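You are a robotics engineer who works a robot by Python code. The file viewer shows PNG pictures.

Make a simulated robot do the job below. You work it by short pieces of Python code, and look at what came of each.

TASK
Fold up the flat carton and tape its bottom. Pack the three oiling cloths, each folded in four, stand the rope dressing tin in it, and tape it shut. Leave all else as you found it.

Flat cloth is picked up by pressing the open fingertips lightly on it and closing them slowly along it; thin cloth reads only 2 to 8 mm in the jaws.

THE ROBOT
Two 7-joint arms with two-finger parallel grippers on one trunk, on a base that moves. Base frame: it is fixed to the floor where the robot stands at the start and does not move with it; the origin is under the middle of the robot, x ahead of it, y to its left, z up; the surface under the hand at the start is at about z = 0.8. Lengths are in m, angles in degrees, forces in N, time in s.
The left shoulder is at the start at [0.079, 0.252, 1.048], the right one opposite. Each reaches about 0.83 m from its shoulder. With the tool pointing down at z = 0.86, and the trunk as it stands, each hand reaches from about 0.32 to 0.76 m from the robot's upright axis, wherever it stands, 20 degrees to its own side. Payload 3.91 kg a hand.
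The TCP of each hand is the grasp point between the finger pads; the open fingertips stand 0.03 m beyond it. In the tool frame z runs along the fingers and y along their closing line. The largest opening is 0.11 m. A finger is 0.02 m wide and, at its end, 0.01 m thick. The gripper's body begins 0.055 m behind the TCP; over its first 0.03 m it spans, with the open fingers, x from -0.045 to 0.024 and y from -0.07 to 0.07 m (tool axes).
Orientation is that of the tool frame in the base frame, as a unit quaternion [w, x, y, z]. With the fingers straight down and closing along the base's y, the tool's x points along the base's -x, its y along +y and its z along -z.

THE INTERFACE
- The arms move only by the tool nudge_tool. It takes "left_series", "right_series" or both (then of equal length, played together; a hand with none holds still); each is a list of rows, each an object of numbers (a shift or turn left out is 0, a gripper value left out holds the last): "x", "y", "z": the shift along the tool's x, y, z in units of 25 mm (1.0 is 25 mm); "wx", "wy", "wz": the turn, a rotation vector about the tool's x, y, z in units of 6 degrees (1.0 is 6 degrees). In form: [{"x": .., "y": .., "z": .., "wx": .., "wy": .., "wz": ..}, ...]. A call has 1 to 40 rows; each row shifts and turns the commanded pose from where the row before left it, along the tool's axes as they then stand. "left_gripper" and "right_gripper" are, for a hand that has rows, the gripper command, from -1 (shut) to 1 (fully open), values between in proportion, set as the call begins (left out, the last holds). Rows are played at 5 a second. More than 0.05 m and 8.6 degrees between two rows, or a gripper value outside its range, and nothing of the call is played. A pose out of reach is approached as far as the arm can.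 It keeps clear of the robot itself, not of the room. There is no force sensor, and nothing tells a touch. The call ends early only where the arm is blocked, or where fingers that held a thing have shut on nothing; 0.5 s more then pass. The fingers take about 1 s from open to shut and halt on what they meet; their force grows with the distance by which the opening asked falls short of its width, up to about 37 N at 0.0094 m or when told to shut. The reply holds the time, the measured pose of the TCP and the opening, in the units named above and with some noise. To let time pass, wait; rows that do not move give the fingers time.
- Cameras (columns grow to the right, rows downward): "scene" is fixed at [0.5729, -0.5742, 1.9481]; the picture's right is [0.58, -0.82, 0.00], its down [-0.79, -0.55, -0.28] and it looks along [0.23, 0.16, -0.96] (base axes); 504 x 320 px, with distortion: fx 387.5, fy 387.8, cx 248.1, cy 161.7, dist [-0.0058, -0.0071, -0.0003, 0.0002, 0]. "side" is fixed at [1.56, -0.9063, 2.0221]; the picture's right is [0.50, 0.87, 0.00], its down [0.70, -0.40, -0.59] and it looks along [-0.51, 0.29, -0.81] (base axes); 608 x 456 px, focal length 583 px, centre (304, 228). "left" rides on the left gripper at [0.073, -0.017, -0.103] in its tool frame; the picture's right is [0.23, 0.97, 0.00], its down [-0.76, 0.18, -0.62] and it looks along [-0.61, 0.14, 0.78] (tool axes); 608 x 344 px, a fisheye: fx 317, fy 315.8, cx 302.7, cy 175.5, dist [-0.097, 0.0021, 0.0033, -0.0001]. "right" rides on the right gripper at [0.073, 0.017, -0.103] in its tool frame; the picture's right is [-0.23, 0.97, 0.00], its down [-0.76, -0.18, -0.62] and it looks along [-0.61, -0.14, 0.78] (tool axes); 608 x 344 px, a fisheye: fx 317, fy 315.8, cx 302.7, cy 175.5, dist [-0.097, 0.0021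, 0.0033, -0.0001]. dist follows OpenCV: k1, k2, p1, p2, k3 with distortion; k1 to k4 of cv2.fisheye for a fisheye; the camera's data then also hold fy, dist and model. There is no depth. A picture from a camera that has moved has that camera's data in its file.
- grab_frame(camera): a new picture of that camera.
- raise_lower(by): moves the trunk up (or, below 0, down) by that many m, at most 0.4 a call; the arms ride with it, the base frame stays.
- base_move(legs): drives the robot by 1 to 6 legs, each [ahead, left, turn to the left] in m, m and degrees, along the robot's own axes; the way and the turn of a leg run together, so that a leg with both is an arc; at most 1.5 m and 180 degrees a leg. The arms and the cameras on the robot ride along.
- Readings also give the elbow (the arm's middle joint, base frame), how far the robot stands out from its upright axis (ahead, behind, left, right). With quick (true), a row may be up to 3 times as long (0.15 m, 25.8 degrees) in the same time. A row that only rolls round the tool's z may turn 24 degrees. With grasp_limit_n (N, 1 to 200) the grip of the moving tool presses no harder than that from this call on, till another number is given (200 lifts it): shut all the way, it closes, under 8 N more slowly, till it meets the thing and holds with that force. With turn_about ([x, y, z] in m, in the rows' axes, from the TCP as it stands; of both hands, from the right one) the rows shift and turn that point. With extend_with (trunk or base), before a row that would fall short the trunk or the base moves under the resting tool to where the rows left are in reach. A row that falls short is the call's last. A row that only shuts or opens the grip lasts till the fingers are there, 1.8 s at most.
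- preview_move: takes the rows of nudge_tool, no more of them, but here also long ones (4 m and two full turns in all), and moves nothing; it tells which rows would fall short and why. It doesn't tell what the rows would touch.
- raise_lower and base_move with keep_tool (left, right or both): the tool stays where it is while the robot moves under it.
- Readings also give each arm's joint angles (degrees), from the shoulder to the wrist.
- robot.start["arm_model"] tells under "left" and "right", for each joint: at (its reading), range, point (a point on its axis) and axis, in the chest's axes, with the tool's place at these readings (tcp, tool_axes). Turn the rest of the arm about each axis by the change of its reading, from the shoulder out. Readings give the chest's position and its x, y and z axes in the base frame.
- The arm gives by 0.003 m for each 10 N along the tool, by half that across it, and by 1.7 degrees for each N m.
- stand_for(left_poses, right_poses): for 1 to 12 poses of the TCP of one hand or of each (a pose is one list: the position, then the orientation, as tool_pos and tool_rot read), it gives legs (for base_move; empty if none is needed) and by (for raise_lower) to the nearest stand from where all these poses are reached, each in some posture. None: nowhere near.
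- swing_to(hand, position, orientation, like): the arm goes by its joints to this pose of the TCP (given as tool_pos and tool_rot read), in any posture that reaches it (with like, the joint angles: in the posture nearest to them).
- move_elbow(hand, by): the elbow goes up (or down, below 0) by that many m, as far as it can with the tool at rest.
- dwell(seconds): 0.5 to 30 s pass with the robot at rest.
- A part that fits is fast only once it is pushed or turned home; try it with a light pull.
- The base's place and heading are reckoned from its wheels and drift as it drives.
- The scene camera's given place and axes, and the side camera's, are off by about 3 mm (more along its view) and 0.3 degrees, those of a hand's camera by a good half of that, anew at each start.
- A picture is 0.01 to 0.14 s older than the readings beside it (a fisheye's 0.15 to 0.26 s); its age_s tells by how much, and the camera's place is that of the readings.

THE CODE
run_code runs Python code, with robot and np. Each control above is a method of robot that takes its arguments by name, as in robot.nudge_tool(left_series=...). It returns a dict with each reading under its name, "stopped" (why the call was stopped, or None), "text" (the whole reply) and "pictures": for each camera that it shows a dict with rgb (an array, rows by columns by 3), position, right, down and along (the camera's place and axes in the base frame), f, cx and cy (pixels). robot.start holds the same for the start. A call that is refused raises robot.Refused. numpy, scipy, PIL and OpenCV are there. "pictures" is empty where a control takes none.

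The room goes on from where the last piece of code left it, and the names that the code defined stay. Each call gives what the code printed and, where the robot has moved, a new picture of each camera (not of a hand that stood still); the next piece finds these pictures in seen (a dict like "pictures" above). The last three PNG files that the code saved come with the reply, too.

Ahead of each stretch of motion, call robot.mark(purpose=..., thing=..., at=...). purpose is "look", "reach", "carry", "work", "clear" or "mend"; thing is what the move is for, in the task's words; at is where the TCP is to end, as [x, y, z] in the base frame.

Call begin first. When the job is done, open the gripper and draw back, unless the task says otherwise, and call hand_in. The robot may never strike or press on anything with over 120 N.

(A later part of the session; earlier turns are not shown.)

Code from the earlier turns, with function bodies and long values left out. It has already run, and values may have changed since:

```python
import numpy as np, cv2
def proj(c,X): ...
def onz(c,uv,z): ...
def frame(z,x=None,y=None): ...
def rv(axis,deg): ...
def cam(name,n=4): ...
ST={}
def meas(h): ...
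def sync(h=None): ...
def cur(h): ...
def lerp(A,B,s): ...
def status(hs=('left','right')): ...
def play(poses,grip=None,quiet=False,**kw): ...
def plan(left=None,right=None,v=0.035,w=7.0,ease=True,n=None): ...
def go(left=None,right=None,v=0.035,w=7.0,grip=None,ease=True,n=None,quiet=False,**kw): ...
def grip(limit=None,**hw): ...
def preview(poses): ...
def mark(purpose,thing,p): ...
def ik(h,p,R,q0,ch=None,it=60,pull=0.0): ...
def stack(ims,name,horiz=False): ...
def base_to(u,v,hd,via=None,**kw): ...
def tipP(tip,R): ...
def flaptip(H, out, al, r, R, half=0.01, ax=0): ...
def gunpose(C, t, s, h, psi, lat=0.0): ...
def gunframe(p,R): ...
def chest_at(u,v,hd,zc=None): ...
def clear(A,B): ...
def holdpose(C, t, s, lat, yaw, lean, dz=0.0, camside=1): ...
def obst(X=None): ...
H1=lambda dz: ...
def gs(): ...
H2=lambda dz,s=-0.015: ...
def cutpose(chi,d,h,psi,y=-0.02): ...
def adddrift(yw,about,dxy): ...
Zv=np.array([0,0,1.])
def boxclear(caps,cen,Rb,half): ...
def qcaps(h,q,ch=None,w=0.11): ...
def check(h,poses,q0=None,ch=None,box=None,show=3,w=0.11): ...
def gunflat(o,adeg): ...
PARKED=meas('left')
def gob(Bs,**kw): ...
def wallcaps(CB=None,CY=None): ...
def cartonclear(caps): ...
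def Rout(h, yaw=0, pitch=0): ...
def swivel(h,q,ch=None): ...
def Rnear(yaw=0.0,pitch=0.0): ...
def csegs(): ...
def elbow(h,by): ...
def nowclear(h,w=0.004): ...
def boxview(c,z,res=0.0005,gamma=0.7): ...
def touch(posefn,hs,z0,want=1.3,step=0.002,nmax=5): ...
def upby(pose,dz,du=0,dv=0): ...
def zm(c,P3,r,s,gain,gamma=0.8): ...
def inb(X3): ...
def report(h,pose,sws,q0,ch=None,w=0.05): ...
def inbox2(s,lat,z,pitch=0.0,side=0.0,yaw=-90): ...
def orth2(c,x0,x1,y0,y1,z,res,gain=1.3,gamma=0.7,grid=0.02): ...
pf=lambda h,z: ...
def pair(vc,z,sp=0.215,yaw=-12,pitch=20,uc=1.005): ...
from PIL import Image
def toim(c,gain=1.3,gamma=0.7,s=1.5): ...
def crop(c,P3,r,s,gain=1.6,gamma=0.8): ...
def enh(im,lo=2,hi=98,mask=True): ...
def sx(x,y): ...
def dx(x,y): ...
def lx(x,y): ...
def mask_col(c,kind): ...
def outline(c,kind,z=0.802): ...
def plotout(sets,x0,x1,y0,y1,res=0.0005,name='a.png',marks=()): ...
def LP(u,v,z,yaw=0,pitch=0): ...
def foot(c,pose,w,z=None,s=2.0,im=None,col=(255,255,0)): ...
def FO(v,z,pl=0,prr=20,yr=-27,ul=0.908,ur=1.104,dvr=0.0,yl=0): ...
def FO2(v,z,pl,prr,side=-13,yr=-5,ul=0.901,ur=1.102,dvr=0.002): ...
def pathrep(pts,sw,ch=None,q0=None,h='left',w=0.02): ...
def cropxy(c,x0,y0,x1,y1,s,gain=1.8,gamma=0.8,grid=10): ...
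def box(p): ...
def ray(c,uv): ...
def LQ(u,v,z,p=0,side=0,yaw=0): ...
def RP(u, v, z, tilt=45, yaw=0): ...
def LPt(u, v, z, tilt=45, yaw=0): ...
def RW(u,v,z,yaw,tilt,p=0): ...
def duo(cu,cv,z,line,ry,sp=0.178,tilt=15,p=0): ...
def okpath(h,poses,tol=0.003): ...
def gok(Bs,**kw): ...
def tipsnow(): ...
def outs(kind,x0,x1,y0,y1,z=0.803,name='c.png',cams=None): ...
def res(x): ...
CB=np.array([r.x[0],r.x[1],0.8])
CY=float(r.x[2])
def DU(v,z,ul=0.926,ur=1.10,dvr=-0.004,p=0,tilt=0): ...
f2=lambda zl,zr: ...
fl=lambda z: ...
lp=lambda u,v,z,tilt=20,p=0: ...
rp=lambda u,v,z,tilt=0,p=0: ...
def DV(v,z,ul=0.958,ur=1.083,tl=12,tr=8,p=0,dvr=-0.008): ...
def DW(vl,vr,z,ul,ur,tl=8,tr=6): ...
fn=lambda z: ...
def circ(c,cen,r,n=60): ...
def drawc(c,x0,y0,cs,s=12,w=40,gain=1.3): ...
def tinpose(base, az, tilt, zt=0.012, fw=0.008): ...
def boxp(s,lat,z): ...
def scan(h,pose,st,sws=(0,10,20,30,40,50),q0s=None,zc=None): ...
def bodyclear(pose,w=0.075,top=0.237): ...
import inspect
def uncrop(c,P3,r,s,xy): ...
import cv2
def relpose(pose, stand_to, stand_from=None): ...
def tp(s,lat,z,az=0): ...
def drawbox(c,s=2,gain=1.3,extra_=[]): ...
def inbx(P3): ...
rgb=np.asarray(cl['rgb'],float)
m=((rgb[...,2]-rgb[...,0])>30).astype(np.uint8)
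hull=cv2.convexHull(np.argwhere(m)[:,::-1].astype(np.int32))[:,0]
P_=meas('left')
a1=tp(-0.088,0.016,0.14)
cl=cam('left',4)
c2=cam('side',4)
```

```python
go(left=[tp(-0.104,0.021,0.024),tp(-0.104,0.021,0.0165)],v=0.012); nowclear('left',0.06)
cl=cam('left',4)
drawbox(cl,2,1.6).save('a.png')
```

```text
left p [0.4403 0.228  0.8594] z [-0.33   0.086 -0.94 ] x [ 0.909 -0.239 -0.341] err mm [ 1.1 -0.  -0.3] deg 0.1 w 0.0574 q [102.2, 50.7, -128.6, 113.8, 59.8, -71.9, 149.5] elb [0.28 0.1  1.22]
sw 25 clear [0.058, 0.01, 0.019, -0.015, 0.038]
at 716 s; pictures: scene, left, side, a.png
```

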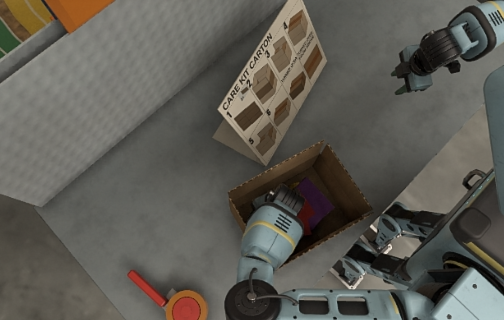

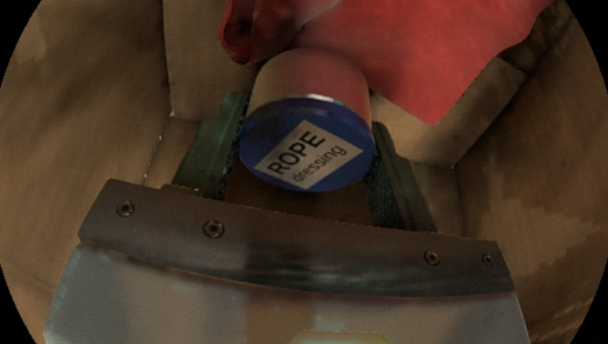

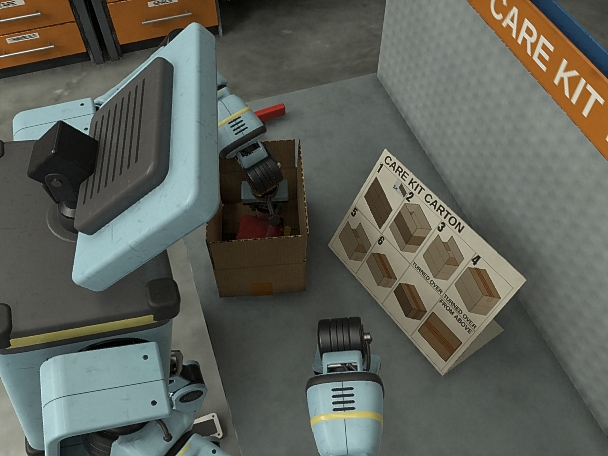

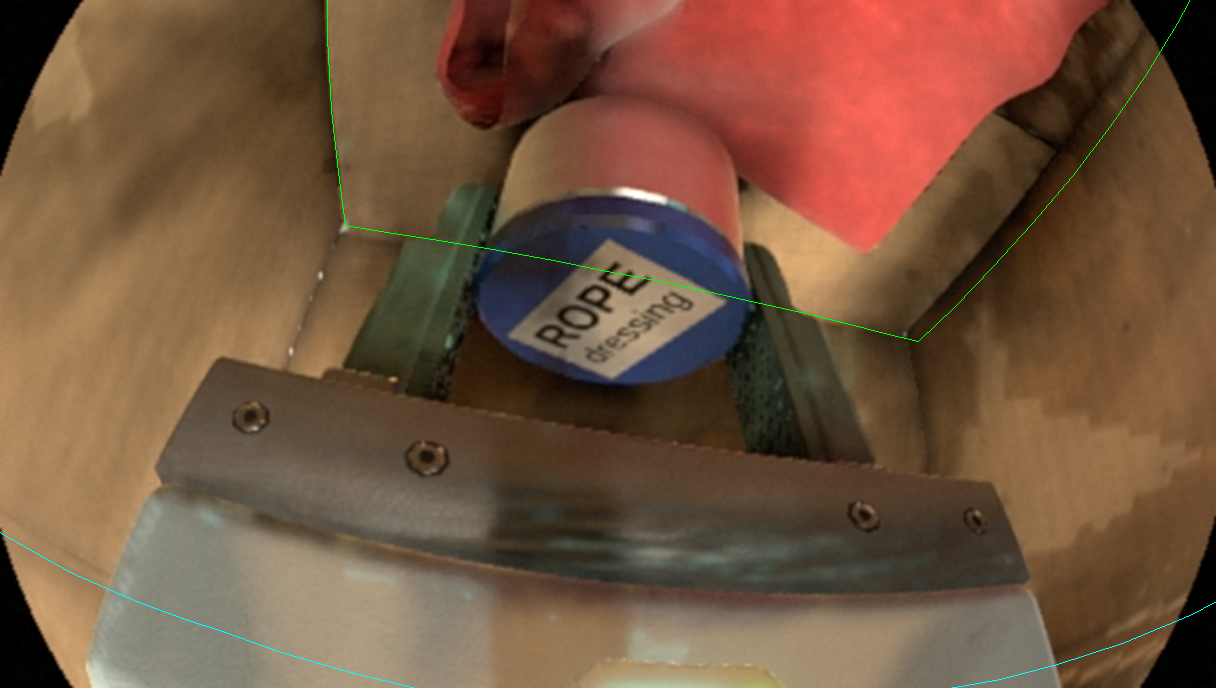

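```python
go(left=[tp(-0.104,0.021,0.0122)],v=0.012); nowclear('left',0.06)
cl=cam('left',4)
drawbox(cl,2,1.6).save('a.png')
```

```text
left p [0.4403 0.2284 0.8562] z [-0.33   0.086 -0.94 ] x [ 0.909 -0.239 -0.341] err mm [1.1 0.4 0.8] deg 0.1 w 0.0574 q [100.9, 51.2, -126.8, 113.6, 59.2, -72.7, 149.1] elb [0.28 0.09 1.21]
sw 24 clear [0.052, 0.006, 0.018, -0.016, 0.037]
at 717 s; pictures: scene, left, side, a.png
```

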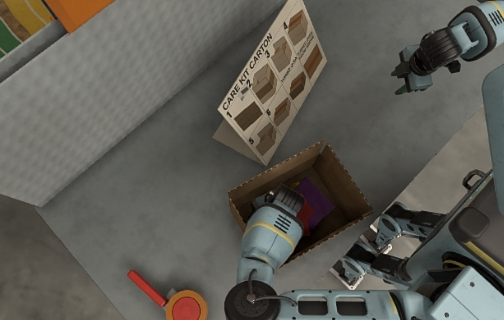

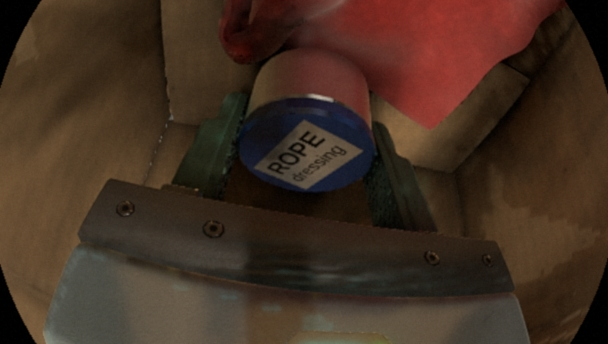

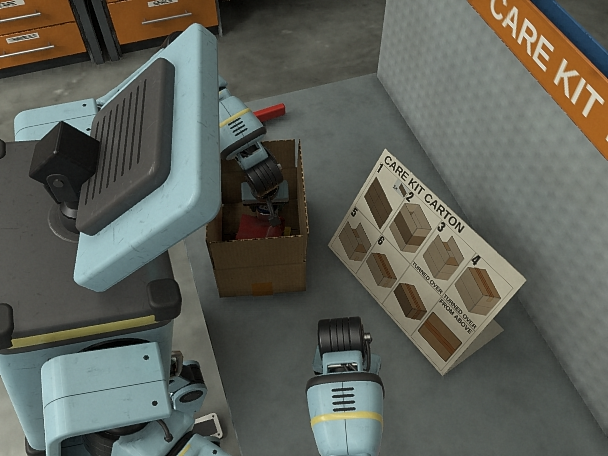

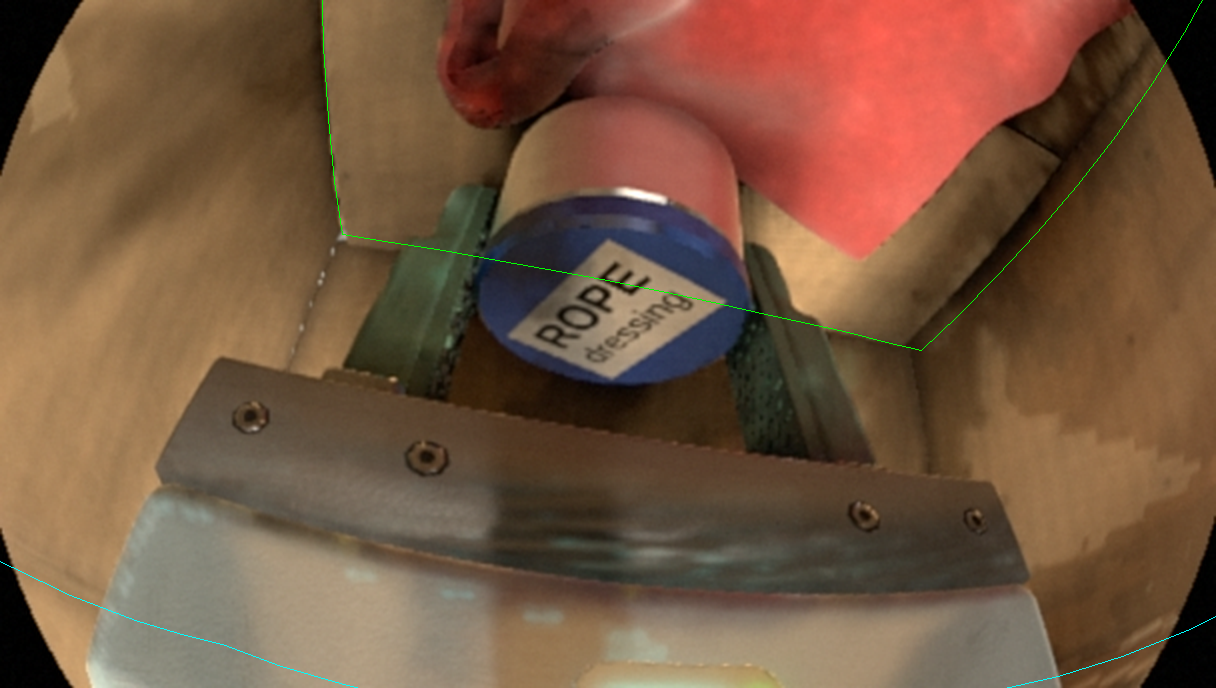

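```python
mark('clear','rope dressing tin',tp(-0.06,0.008,0.2)[0])
grip(200,left=0.072)
go(left=[tp(-0.099,0.02,0.055),tp(-0.08,0.012,0.13)],v=0.025); nowclear('left',0.072)
cl=cam('left',4)
drawbox(cl,2,1.4).save('a.png')
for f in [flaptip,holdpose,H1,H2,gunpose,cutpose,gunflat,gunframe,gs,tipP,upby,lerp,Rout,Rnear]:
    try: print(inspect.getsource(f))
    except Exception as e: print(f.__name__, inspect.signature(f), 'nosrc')
```

```text
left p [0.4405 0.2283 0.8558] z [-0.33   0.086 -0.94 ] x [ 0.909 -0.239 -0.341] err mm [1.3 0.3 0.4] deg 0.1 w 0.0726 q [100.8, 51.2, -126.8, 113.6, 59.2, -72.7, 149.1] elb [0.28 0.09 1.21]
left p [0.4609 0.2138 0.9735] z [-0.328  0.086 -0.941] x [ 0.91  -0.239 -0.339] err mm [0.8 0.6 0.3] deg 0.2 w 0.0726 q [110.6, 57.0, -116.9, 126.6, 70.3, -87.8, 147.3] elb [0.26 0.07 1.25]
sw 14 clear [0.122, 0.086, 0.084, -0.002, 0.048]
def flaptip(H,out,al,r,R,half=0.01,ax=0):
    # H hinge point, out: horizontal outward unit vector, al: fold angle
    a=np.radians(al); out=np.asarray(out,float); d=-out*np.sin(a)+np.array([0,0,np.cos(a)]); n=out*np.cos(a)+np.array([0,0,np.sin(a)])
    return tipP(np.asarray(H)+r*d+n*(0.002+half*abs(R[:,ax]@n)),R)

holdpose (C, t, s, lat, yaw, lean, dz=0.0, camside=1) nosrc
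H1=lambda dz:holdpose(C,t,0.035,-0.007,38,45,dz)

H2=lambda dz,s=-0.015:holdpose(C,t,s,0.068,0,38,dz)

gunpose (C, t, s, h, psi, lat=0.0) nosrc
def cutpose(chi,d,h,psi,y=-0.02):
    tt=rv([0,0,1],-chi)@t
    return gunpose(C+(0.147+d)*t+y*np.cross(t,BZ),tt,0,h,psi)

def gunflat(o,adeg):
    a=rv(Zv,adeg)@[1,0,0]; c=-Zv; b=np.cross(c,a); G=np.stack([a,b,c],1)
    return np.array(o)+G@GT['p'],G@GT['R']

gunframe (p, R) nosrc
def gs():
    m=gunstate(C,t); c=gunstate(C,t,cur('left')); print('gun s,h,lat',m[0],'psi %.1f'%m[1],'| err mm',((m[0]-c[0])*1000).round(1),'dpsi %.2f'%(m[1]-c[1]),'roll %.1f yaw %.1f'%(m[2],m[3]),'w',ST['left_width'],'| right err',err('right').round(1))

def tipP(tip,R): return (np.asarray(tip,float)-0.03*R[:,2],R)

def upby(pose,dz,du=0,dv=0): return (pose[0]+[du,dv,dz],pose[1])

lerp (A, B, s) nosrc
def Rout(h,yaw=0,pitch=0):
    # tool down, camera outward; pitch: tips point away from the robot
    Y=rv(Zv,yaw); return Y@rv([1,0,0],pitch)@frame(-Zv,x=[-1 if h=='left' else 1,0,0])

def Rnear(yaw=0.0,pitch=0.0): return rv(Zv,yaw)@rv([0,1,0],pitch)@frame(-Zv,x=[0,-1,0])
at 719 s; pictures: scene, left, side, a.png
```

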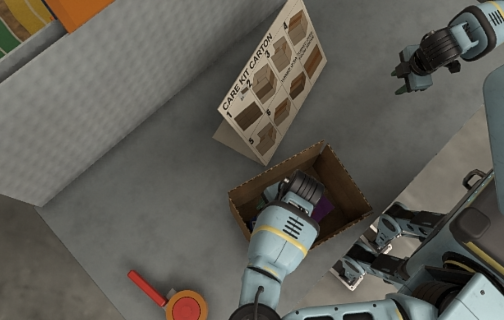

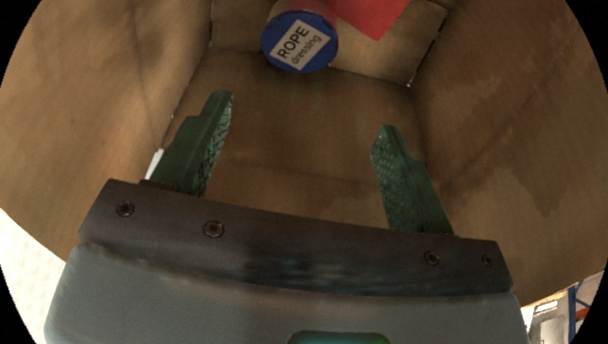

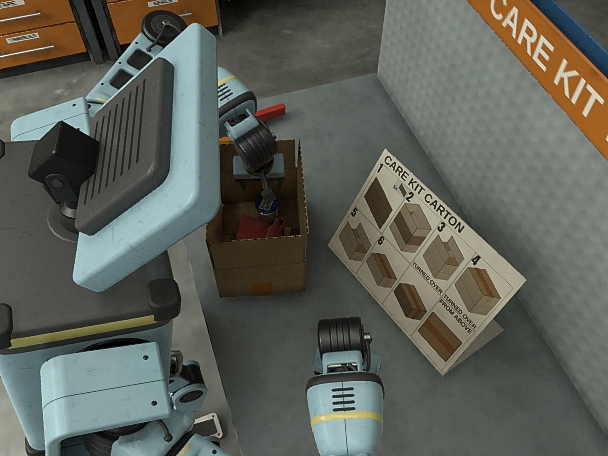

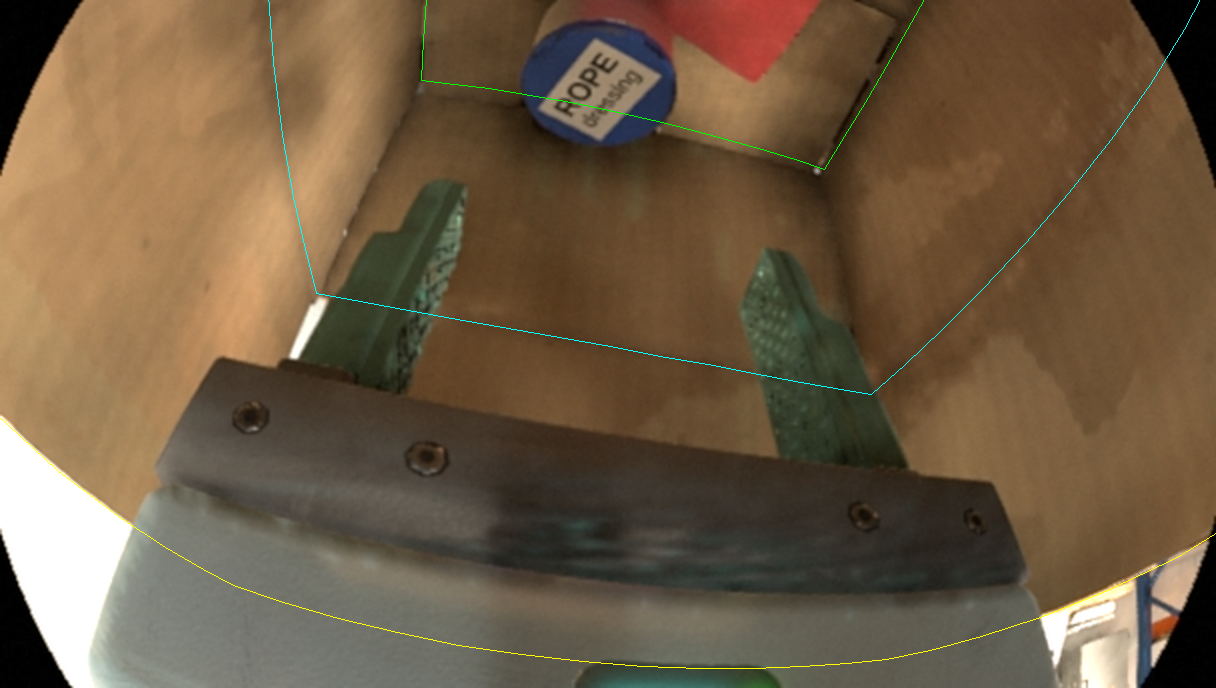

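```python
import glob,re
txt_=''.join(open(f).read() for f in sorted(glob.glob('lib*.py')))
def showdef(name):
    m=re.search(r'^def %s\(.*?(?=^def |\Z)'%name,txt_,re.S|re.M); print(m.group(0) if m else 'no '+name)
for n in ['holdpose','plan','play','go','grip','carton','cartonsegs','zoom','fingersegs','toolpt','planeview','preview','onplane']: showdef(n)
```

```text
    im=save(img,None,(x0,y0,x0+2*rx,y0+2*ry),s,grid); d=ImageDraw.Draw(im)
    for a,b in (segs or []):
        q=(proj(c,np.linspace(a,b,12))-[x0-.5,y0-.5])*s; d.line([tuple(x) for x in q],fill=(255,0,255))
    for a in (pts if pts is not None else []):
        q=(proj(c,a)[0]-[x0-.5,y0-.5])*s; d.ellipse([q[0]-3,q[1]-3,q[0]+3,q[1]+3],outline=(255,0,255))
    return im

at 719 s; pictures: none, as the robot has not moved
```

```python
ZT=0.136   # told height of the short flaps' creases above the bench
def RB_(): return rv(Zv,CY)
def RLo(lean,side=0): return RB_()@rv([1,0,0],-side)@rv([0,1,0],-lean)@frame(-Zv,x=[-1,0,0])      # left: camera outward, wrist toward -s
def RRn(lean,side=0): return RB_()@rv([1,0,0],-side)@rv([0,1,0],lean)@frame(-Zv,x=[0,-1,0])       # right: camera toward the robot
def fl(al,r=0.072,lat=-0.012,lean=None):
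    lean=10+20*min(al,100)/100 if lean is None else lean
    return flaptip(boxp(-0.14,lat,ZT),RB_()@[-1,0,0],al,r,RLo(lean))
def fr(al,r=0.072,lat=0.035):
    lean=10*max(0,1-al/70)
    return flaptip(boxp(0.14,lat,ZT),RB_()@[1,0,0],al,r,RRn(lean),ax=1)
def fn(al,r=0.072,s=-0.09): return flaptip(boxp(s,-0.0995,ZT+0.002),RB_()@[0,-1,0],al,r,RLo(25),ax=1,half=0.008)
def ff(al,r=0.075,s=0.03): return flaptip(boxp(s,0.0995,ZT+0.002),RB_()@[0,1,0],al,r,RRn(0,-12))
holdS=lambda dz,lat=0.045: tipP(boxp(0,lat,ZT+dz),RRn(0))
print(RLo(20)[:,2],RRn(0,-12)[:,2],PARKED[0],PARKED[1][:,2],PARKED[1][:,0])
Ls=[tipP(boxp(-0.175,-0.012,0.27),RLo(10))]+[fl(a) for a in (0,45,90,125)]+[fl(100,0.06,lean=35),tipP(boxp(-0.11,-0.06,0.27),RLo(25)),tipP(boxp(-0.09,-0.13,0.23),RLo(25))]+[fn(a) for a in (0,45,90)]+[upby(PARKED,0.1),PARKED]
Rs=[tipP(boxp(0.18,0.035,0.22),RRn(10))]+[fr(a) for a in (0,45,90,125)]+[holdS(-0.01),tipP(boxp(0.02,0.06,0.265),RRn(0,-8)),tipP(boxp(0.03,0.135,0.26),RRn(0,-12))]+[ff(a) for a in (0,45,92)]
def run(h,poses,ch,q0,w=0.02):
    q=np.array(q0,float); out=[]
    for P_ in poses:
        q,e=ik(h,P_[0],P_[1],q,ch,it=120,pull=0.1); out.append((q.copy(),e))
    return out
qL0=np.array([100,60,-100,100,70,-90,0.]); qR0=np.array(ST['right_joint angles'])
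for st in [(0.56,-0.19,80),(0.52,-0.2,80),(0.50,-0.22,75),(0.54,-0.24,85),(0.50,-0.18,75)]:
    ch=chest_at(*st); a=run('left',Ls,ch,qL0); b=run('right',Rs,ch,qR0)
    print(st,'L e',np.round([x[1] for x in a],3).max(),'R e',np.round([x[1] for x in b],3).max())
    for o in (a,b):
        Q_=np.array([x[0] for x in o]); print('   ',Q_.min(0).round(),Q_.max(0).round())
```

```text
[ 0.3308 -0.0869 -0.9397] [ 0.0528  0.2011 -0.9781] [0.112  0.2977 0.8372] [-0.0287  0.3389 -0.9404] [ 0.0805 -0.9369 -0.3401]
(0.56, -0.19, 80) L e 0.066 R e 0.0
    [ 67.  61. -92.  98.  60. -87. -47.] [110.  88. -79. 142. 107. -42.  48.]
    [  90.   -2. -103.   81.   74.  -91.   83.] [112.  35. -76. 119.  91. -80. 106.]
(0.52, -0.2, 80) L e 0.042 R e 0.0
    [ 68.  53. -92. 100.  56. -86. -42.] [109.  84. -79. 142. 105. -46.  54.]
    [  90.    4. -103.   83.   73.  -90.   80.] [111.  41. -76. 118.  90. -80. 103.]
(0.5, -0.22, 75) L e 0.039 R e 0.0
    [ 68.  56. -92. 101.  55. -86. -40.] [109.  87. -79. 142. 104. -45.  59.]
    [  92.   -1. -102.   73.   74.  -90.   71.] [111.  35. -77. 108.  90. -79.  94.]
(0.54, -0.24, 85) L e 0.0 R e 0.0
    [ 72.  46. -91.  85.  64. -87. -53.] [109.  71. -79. 135. 106. -48.  40.]
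    [  90.    4. -102.   75.   74.  -90.   77.] [111.  41. -75. 113.  90. -80. 100.]
(0.5, -0.18, 75) L e 0.106 R e 0.0
    [ 64.  57. -92. 109.  49. -85. -33.] [110.  93. -79. 142. 103. -45.  65.]
    [  91.    2. -103.   85.   73.  -90.   76.] [112.  39. -76. 118.  90. -80. 102.]
at 719 s; pictures: none, as the robot has not moved
```

```python
status()
for st in [(0.55,-0.25,86),(0.57,-0.26,88)]:
    ch=chest_at(*st); a=run('left',Ls,ch,qL0); b=run('right',Rs,ch,qR0)
    print(st)
    for h,o in (('left',a),('right',b)):
        for q,e in o:
            cp=qcaps(h,q,ch,0.0)
            print('  ',h[0],q.round().astype(int),'e%.3f'%e,'sw%d'%swivel(h,q) if False else '', 'arm-carton',cartonclear(cp[:4])[:2],'card %.3f'%clear(cp,obst()))
    qgun=a[-1][0]
```

```text
left p [0.4609 0.2138 0.9735] z [-0.328  0.086 -0.941] x [ 0.91  -0.239 -0.339] err mm [0.8 0.6 0.3] deg 0.2 w 0.0726 q [110.6, 57.0, -116.9, 126.6, 70.3, -87.8, 147.3] elb [0.26 0.07 1.25]
right p [0.9923 0.231  0.9806] z [ 0.016  0.139 -0.99 ] x [ 0.819 -0.569 -0.067] err mm [ 1.1  0.5 -0.1] deg 0.0 w 0.0448 q [85.3, 52.1, -83.8, 125.6, 69.2, -88.6, 18.1] elb [1.27 0.09 1.18]
(0.55, -0.25, 86)
   l [109  51 -89 105 102 -87 -47] e0.000  arm-carton (np.float64(0.205), 'L') card 0.267
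   l [102  49 -91 107  96 -81 -44] e0.000  arm-carton (np.float64(0.139), 'L') card 0.238
   l [ 96  46 -88 107  97 -74 -41] e0.000  arm-carton (np.float64(0.109), 'L') card 0.218
   l [ 87  46 -87 104  97 -65 -47] e0.000  arm-carton (np.float64(0.049), 'L') card 0.196
   l [ 82  46 -87 101  97 -61 -52] e0.000  arm-carton (np.float64(0.016), 'L') card 0.187
   l [ 81  48 -82 102 103 -62 -56] e0.000  arm-carton (np.float64(0.045), 'L') card 0.201
   l [ 98  56 -79 117 107 -79 -41] e0.000  arm-carton (np.float64(0.184), 'N') card 0.295
   l [ 93  62 -81 133 100 -72 -33] e0.000  arm-carton (np.float64(0.14), 'N') card 0.338
   l [ 91  60 -82 128  98 -71 -35] e0.000  arm-carton (np.float64(0.118), 'N') card 0.312
   l [ 90  53 -82 116  98 -72 -41] e0.000  arm-carton (np.float64(0.107), 'L') card 0.257
   l [ 85  49 -84 108  94 -68 -46] e0.000  arm-carton (np.float64(0.055), 'L') card 0.215
   l [ 82  68 -83  90  70 -60  35] e0.000  arm-carton (np.float64(0.223), 'L') card 0.382
   l [ 73  62 -86  80  67 -48  36] e0.000  arm-carton (np.float64(0.211), 'L') card 0.378
   r [ 90  40 -75 112  85 -90  81] e0.000  arm-carton (np.float64(0.159), 'R') card 0.273
   r [ 92  36 -80 109  84 -87  83] e0.000  arm-carton (np.float64(0.139), 'R') card 0.254
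   r [ 97  23 -87  99  85 -88  87] e0.000  arm-carton (np.float64(0.123), 'R') card 0.219
   r [ 94  15 -93  91  82 -85  87] e0.000  arm-carton (np.float64(0.071), 'R') card 0.182
   r [ 91  16 -95  90  79 -82  86] e0.000  arm-carton (np.float64(0.045), 'R') card 0.166
   r [ 94   3 -94  74  83 -83  83] e0.000  arm-carton (np.float64(0.057), 'R') card 0.158
   r [111   8 -93  84  90 -89  87] e0.000  arm-carton (np.float64(0.177), 'R') card 0.212
   r [110   7 -95  72  86 -86  76] e0.000  arm-carton (np.float64(0.171), 'R') card 0.151
   r [106   8 -97  78  83 -82  82] e0.000  arm-carton (np.float64(0.133), 'R') card 0.147
   r [106   9 -99  91  81 -83  94] e0.000  arm-carton (np.float64(0.124), 'R') card 0.188
   r [ 100    9 -102   95   74  -80  100] e0.000  arm-carton (np.float64(0.073), 'R') card 0.186
(0.57, -0.26, 88)
   l [108  50 -89 101 102 -88 -51] e0.000  arm-carton (np.float64(0.203), 'N') card 0.267
   l [102  48 -91 102  96 -82 -49] e0.000  arm-carton (np.float64(0.139), 'L') card 0.238
   l [ 96  45 -88 103  98 -75 -46] e0.000  arm-carton (np.float64(0.109), 'L') card 0.218
   l [ 87  44 -86 100  99 -66 -52] e0.000  arm-carton (np.float64(0.049), 'L') card 0.196
   l [ 82  44 -86  97  99 -63 -57] e0.000  arm-carton (np.float64(0.016), 'L') card 0.187
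   l [ 81  47 -82  97 105 -65 -61] e0.000  arm-carton (np.float64(0.045), 'L') card 0.201
   l [ 98  55 -78 113 108 -80 -46] e0.000  arm-carton (np.float64(0.184), 'N') card 0.295
   l [ 93  62 -80 129 102 -74 -38] e0.000  arm-carton (np.float64(0.14), 'N') card 0.338
   l [ 91  59 -81 124 100 -72 -40] e0.000  arm-carton (np.float64(0.118), 'N') card 0.312
   l [ 90  52 -82 112  99 -73 -46] e0.000  arm-carton (np.float64(0.107), 'L') card 0.257
   l [ 85  48 -84 104  96 -70 -51] e0.000  arm-carton (np.float64(0.055), 'L') card 0.215
   l [ 83  64 -83  83  73 -60  30] e0.000  arm-carton (np.float64(0.223), 'L') card 0.382
   l [ 74  58 -85  73  71 -48  29] e0.000  arm-carton (np.float64(0.201), 'L') card 0.378
   r [ 90  39 -75 111  85 -90  83] e0.000  arm-carton (np.float64(0.159), 'R') card 0.273
   r [ 92  35 -79 108  84 -87  85] e0.000  arm-carton (np.float64(0.139), 'R') card 0.254
   r [ 97  22 -87  97  85 -88  88] e0.000  arm-carton (np.float64(0.123), 'R') card 0.219
   r [ 94  14 -93  88  82 -85  87] e0.000  arm-carton (np.float64(0.071), 'R') card 0.182
   r [ 91  15 -95  88  79 -82  87] e0.000  arm-carton (np.float64(0.045), 'R') card 0.166
   r [ 94   1 -94  71  83 -83  83] e0.000  arm-carton (np.float64(0.057), 'R') card 0.158
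   r [110   6 -93  81  90 -89  87] e0.000  arm-carton (np.float64(0.177), 'R') card 0.212
   r [110   5 -95  69  86 -86  76] e0.000  arm-carton (np.float64(0.17), 'R') card 0.151
   r [106   7 -97  75  83 -83  82] e0.000  arm-carton (np.float64(0.133), 'R') card 0.147
   r [106   8 -98  88  81 -83  94] e0.000  arm-carton (np.float64(0.123), 'R') card 0.188
   r [ 100    7 -102   92   75  -80  100] e0.000  arm-carton (np.float64(0.073), 'R') card 0.186
at 719 s; pictures: none, as the robot has not moved
```

```python
SF=(0.555,-0.25,86)
L0p=relpose(tipP(boxp(-0.185,-0.012,0.275),RLo(10)),SF); R0p=relpose(tipP(boxp(0.195,0.035,0.235),RRn(10)),SF)
c0=cur('left')
w1=tp(-0.06,0.01,0.255)
w2=(np.array([0.50,0.235,1.115]),rv(Zv,-60)@tinpose(boxp(0,0,0),CY+180,12)[1])
w3=(np.array([0.535,0.275,1.112]),rv(Zv,-120)@tinpose(boxp(0,0,0),CY+180,0)[1])
print(L0p[0],R0p[0],w1[0],w2[1][:,0],w3[1][:,0],L0p[1][:,0])
r0=cur('right')
pa=plan(left=[w1,w2,w3,L0p],right=[lerp(r0,R0p,k) for k in (0.25,0.5,0.75,1)],v=0.035,w=8)
print(len(pa['left'])); preview(pa)
check('left',pa['left'],show=4,w=0.07); check('right',pa['right'],show=8,w=0.04)
print([round(bodyclear(p_,0.072)[0],3) for p_ in pa['left']])
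```

```text
[0.5353 0.2961 1.1045] [0.9277 0.2692 1.0645] [0.4789 0.2062 1.0982] [ 0.2579 -0.9435 -0.2079] [-0.7035 -0.7107  0.    ] [-0.9674  0.1843 -0.1736]
27
every row is in reach
l 0 [ 109.   58. -112.  128.   71.  -92.  147.] card 0.172 bench 0.162  
l 4 [ 130.   56. -114.  130.   89.  -95.  139.] card 0.213 bench 0.271  
l 8 [ 128.   60. -108.  130.   88.  -90.  105.] card 0.206 bench 0.279  
l 12 [ 123.   61. -102.  125.   92.  -86.   69.] card 0.210 bench 0.284  
l 16 [ 120.   55. -100.  117.   98.  -87.   34.] card 0.192 bench 0.282  
l 20 [ 119.   52. -100.  110.  101.  -87.    0.] card 0.155 bench 0.280  
l 24 [115.  53. -97. 107. 103. -85. -36.] card 0.133 bench 0.276  
l 26 [114.  53. -96. 105. 105. -85. -49.] card 0.129 bench 0.275  
r 0 [ 88.  52. -86. 125.  71. -87.  21.] card 0.245 bench 0.151  
r 8 [100.  48. -93. 120.  83. -83.  45.] card 0.251 bench 0.185  
r 16 [103.  46. -94. 117.  89. -81.  60.] card 0.252 bench 0.205  
r 24 [105.  44. -92. 114.  93. -80.  77.] card 0.245 bench 0.226  
r 26 [106.  44. -92. 113.  94. -80.  80.] card 0.243 bench 0.230  
[0.016, 0.031, 0.041, 0.042, 0.038, 0.036, 0.035, 0.037, 0.04, 0.042, 0.045, 0.046, 0.045, 0.045, 0.044, 0.044, 0.044, 0.044, 0.045, 0.044, 0.042, 0.041, 0.039, 0.038, 0.037, 0.037, 0.036]
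at 719 s; pictures: scene, side
```

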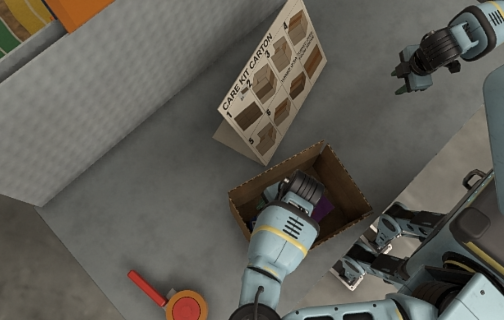

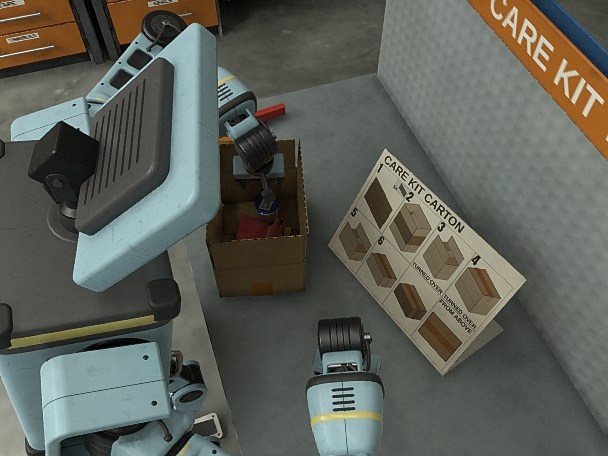

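```python
mark('reach','short top flaps',fl(0)[0])
ok=play(pa,grip={'left':0.0,'right':0.0})
if ok:
    cl0=cam('left',4)
    base_to(*SF)
    cl=cam('left',5); cr=cam('right',5); c=cam('scene',6); c2=cam('side',6)
    drawbox(cl,2,1.5).save('a.png'); drawbox(cr,2,1.8).save('b.png'); boxview(c,0.035).save('c.png')
```

```text
left p [0.5364 0.2964 1.1049] z [ 0.171 -0.035 -0.985] x [-0.968  0.182 -0.175] err mm [1.1 0.4 0.4] deg 0.2 w 0.0 q [113.5, 52.4, -95.3, 104.5, 105.0, -85.0, -49.1] elb [0.28 0.09 1.28]
right p [0.9288 0.2691 1.0643] z [-0.173  0.033 -0.984] x [-0.184 -0.983 -0.001] err mm [ 1.1 -0.1 -0.2] deg 0.3 w 0.0 q [88.8, 42.0, -70.9, 113.6, 86.0, -93.0, 80.1] elb [1.23 0.13 1.18]
base (array([ 0.5588, -0.2467]), np.float64(86.52487374005375)) [0.51, 0.28, 0.57, 0.52]
left p [0.345  0.2194 1.105 ] z [ 0.172 -0.046 -0.984] x [-0.953  0.244 -0.178] err mm [0. 0. 0.] deg 0.0 w 0.0 q [113.5, 52.4, -95.3, 104.5, 105.0, -85.0, -49.0] elb [0.08 0.03 1.28]
right p [0.7345 0.1661 1.0646] z [-0.167  0.046 -0.985] x [-0.249 -0.969 -0.003] err mm [0. 0. 0.] deg 0.0 w 0.0 q [88.8, 42.0, -70.9, 113.6, 86.0, -93.0, 80.1] elb [1.03 0.01 1.18]
at 727 s; pictures: scene, right, left, side, a.png, b.png, c.png
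```

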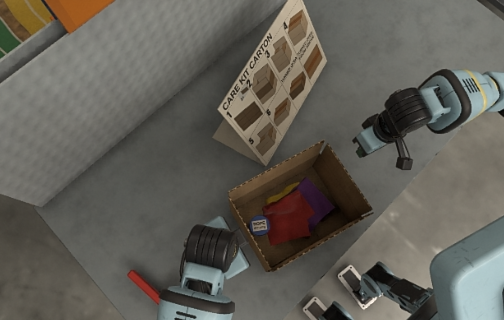

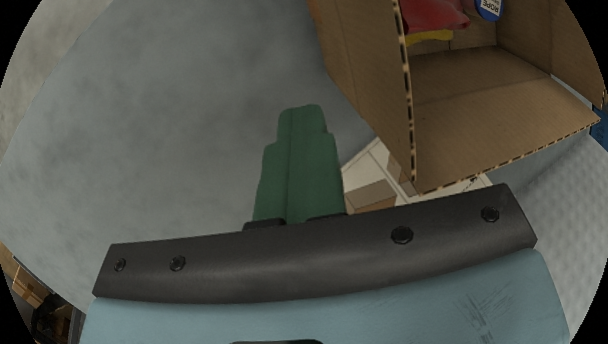

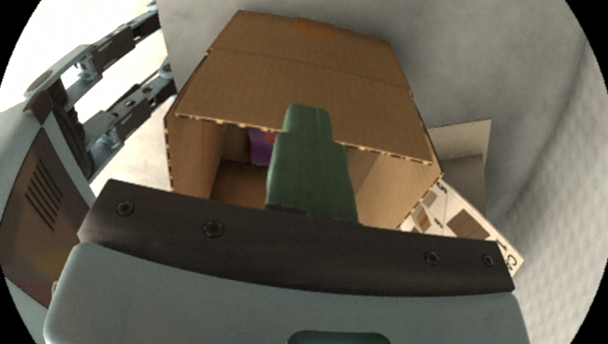

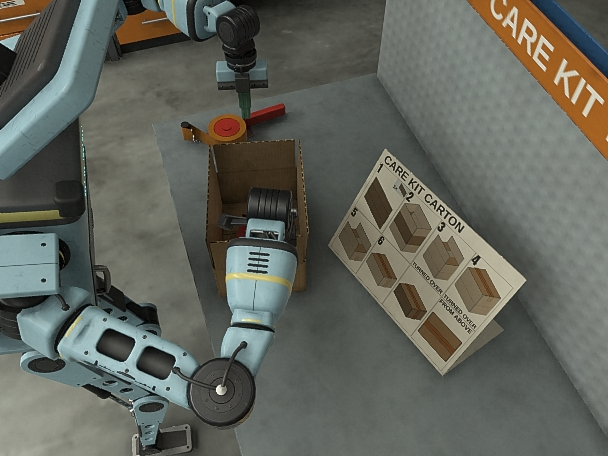

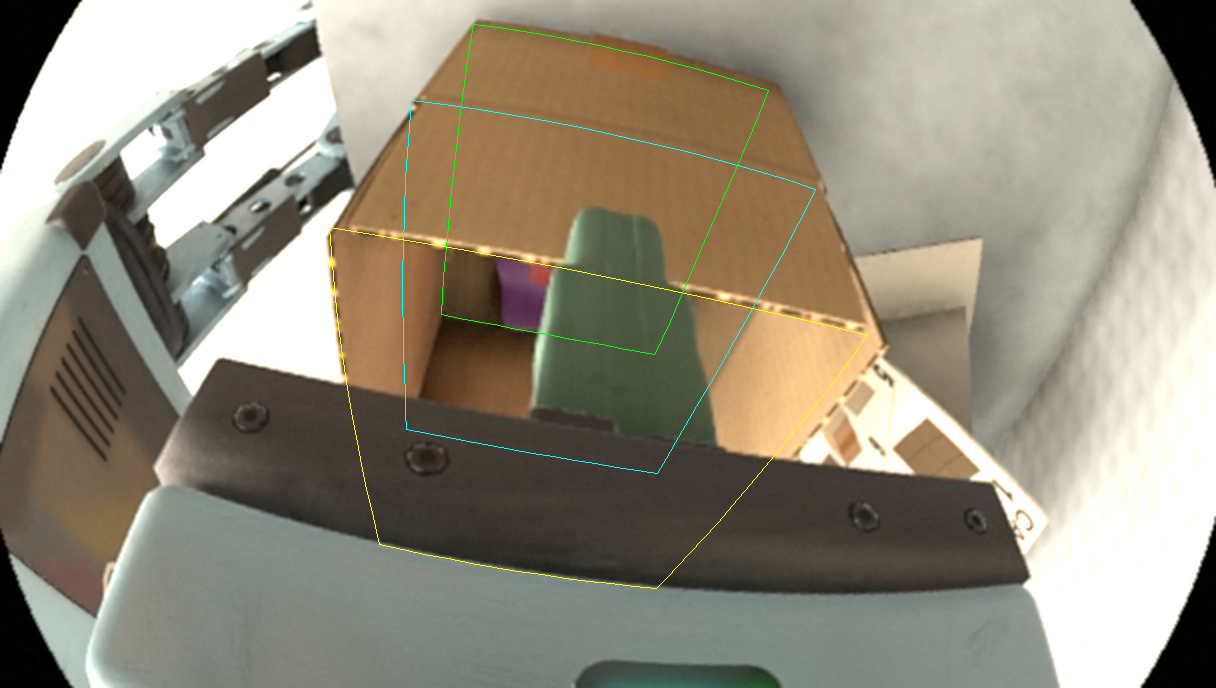

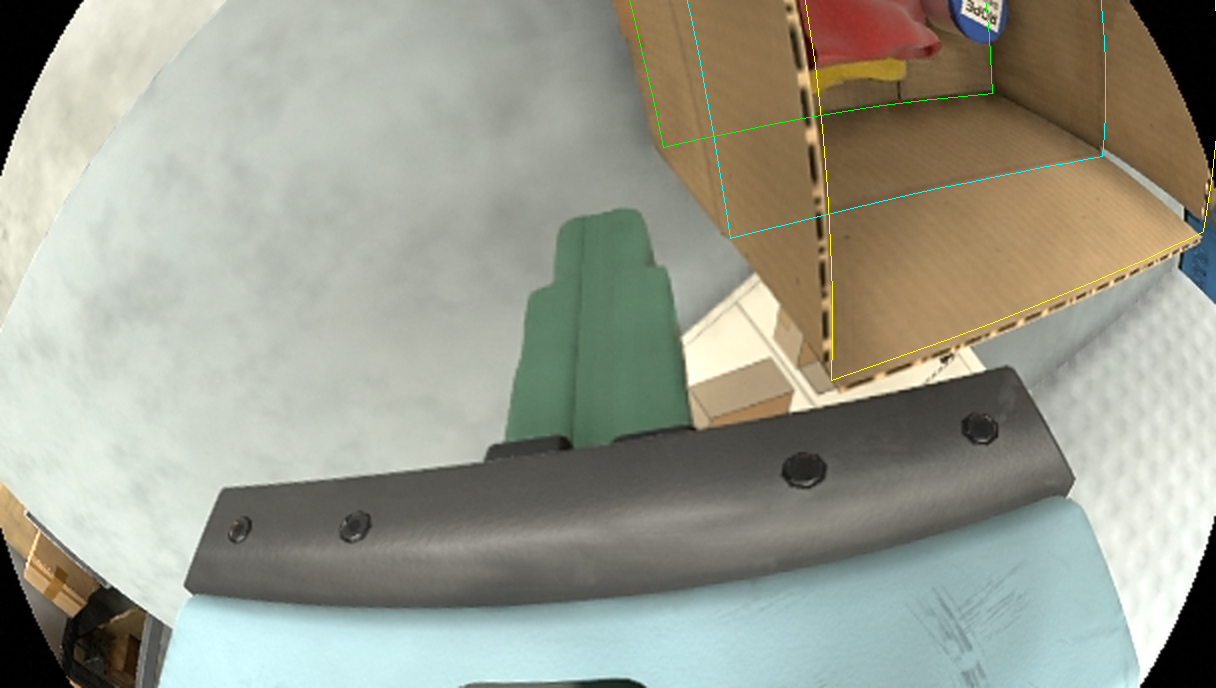

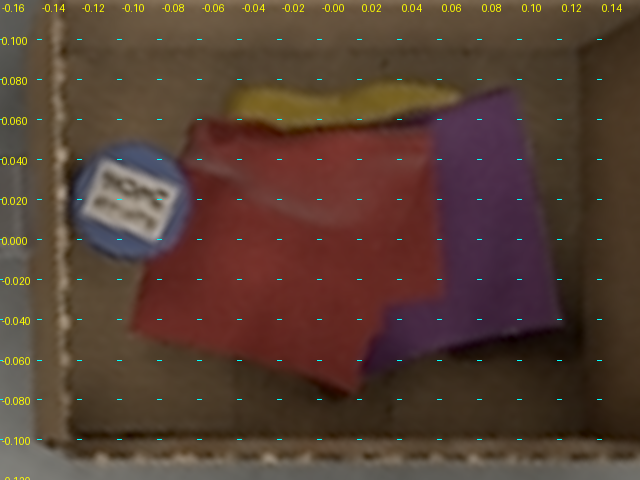

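```python
toim(cl0,1.6,0.8,2).save('a.png')
c=cam('scene',16)
x=np.asarray(c['rgb'],float)
a=crop(c,boxp(-0.01,-0.005,0.035),40,12,3.0,1.3)
# red channel, stretched
uv=np.array(proj(c,boxp(-0.01,-0.005,0.035))).ravel(); x0,y0=int(uv[0]-40),int(uv[1]-30)
rch=x[y0:y0+60,x0:x0+80,0]; lo,hi_=np.percentile(rch[(x[y0:y0+60,x0:x0+80,0]>1.8*x[y0:y0+60,x0:x0+80,1])],[3,99])
b=Image.fromarray((np.clip((rch-lo)/(hi_-lo),0,1)*255).astype(np.uint8)).resize((960,720),Image.BICUBIC).convert('RGB')
stack([a,b],'b.png',True)
```

```text
at 727 s; pictures: a.png, b.png
```

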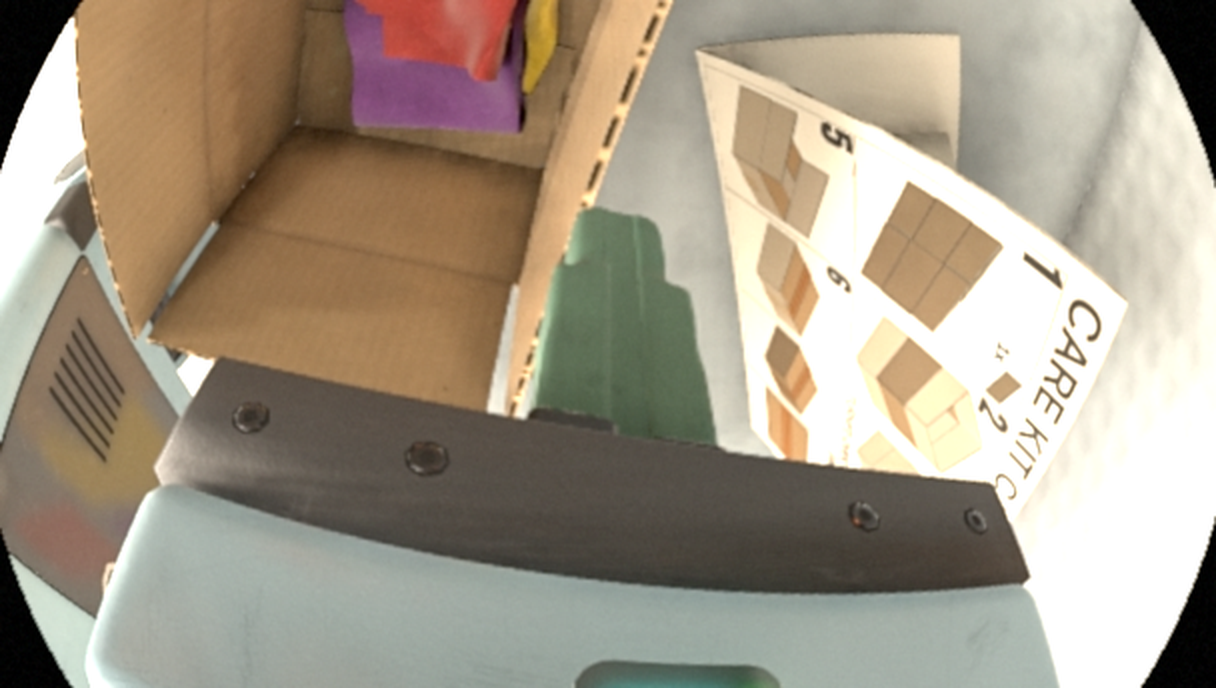

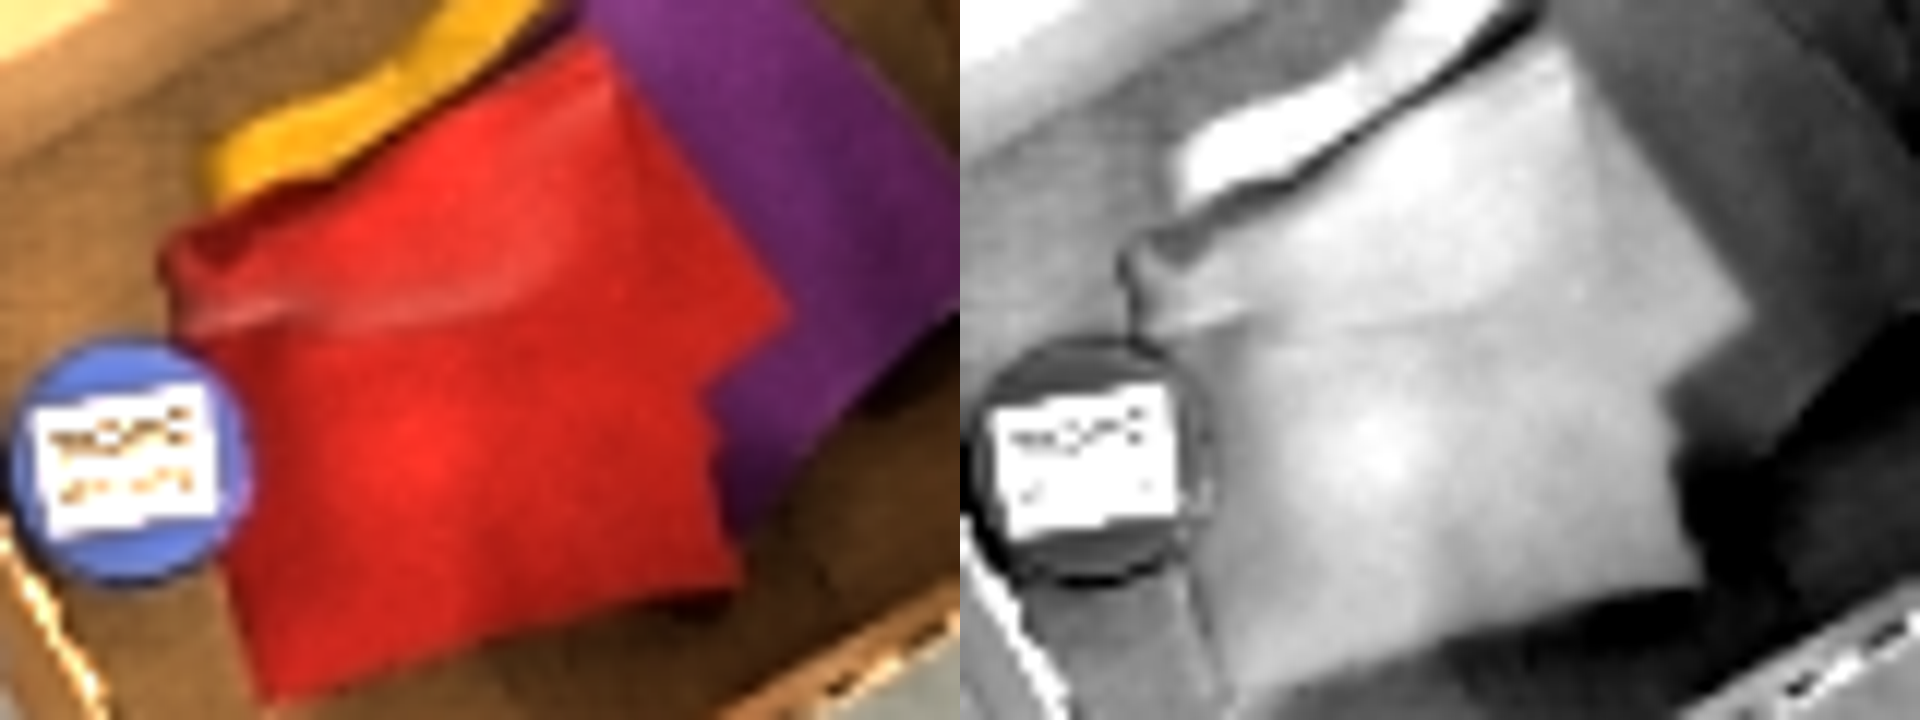

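```python
LA=0.015
als=(0,15,30,45,60,75,90)
pa=plan(left=[tipP(boxp(-0.172,LA,0.225),RLo(10))]+[fl(a,lat=LA) for a in als],right=[tipP(boxp(0.172,LA,0.218),RRn(10))]+[fr(a,lat=LA) for a in als],v=0.016)
print(len(pa['left'])); preview(pa)
mark('work','short top flaps',fl(90,lat=LA)[0])
ok=play(pa)
def FN(h,w=0.0):
    cp=qcaps(h,np.array(ST[h+'_joint angles']),None,w); W_=wallcaps()
    print(h,'sw',round(swivel(h,ST[h+'_joint angles'])),'F',boxclear(cp,*W_[0]).round(3)[1:6],'N',boxclear(cp,*W_[1]).round(3)[1:6])
FN('left'); FN('right')
cl=cam('left',3); cr=cam('right',3)
drawbox(cl,1.6,1.3).save('a.png'); drawbox(cr,1.6,1.8).save('b.png')
```

```text
15
every row is in reach
left p [0.4546 0.219  0.9705] z [ 0.45  -0.115 -0.885] x [-0.857  0.224 -0.465] err mm [0.8 1.1 1.3] deg 0.4 w 0.0 q [92.9, 42.7, -94.3, 98.1, 103.1, -61.6, -51.7] elb [0.12 0.07 1.19]
right p [0.6005 0.1803 0.9689] z [ 0.003 -0.    -1.   ] x [-0.251 -0.968 -0.001] err mm [1.6 0.5 0.9] deg 0.2 w 0.0 q [85.3, 14.9, -82.9, 94.6, 73.7, -94.1, 89.0] elb [0.89 0.07 1.15]
left sw 2 F [ 0.246  0.163  0.075 -0.008  0.071] N [0.146 0.09  0.097 0.023 0.09 ]
right sw -14 F [0.136 0.085 0.088 0.032 0.106] N [0.131 0.088 0.108 0.083 0.036]
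at 730 s; pictures: scene, right, left, side, a.png, b.png
```

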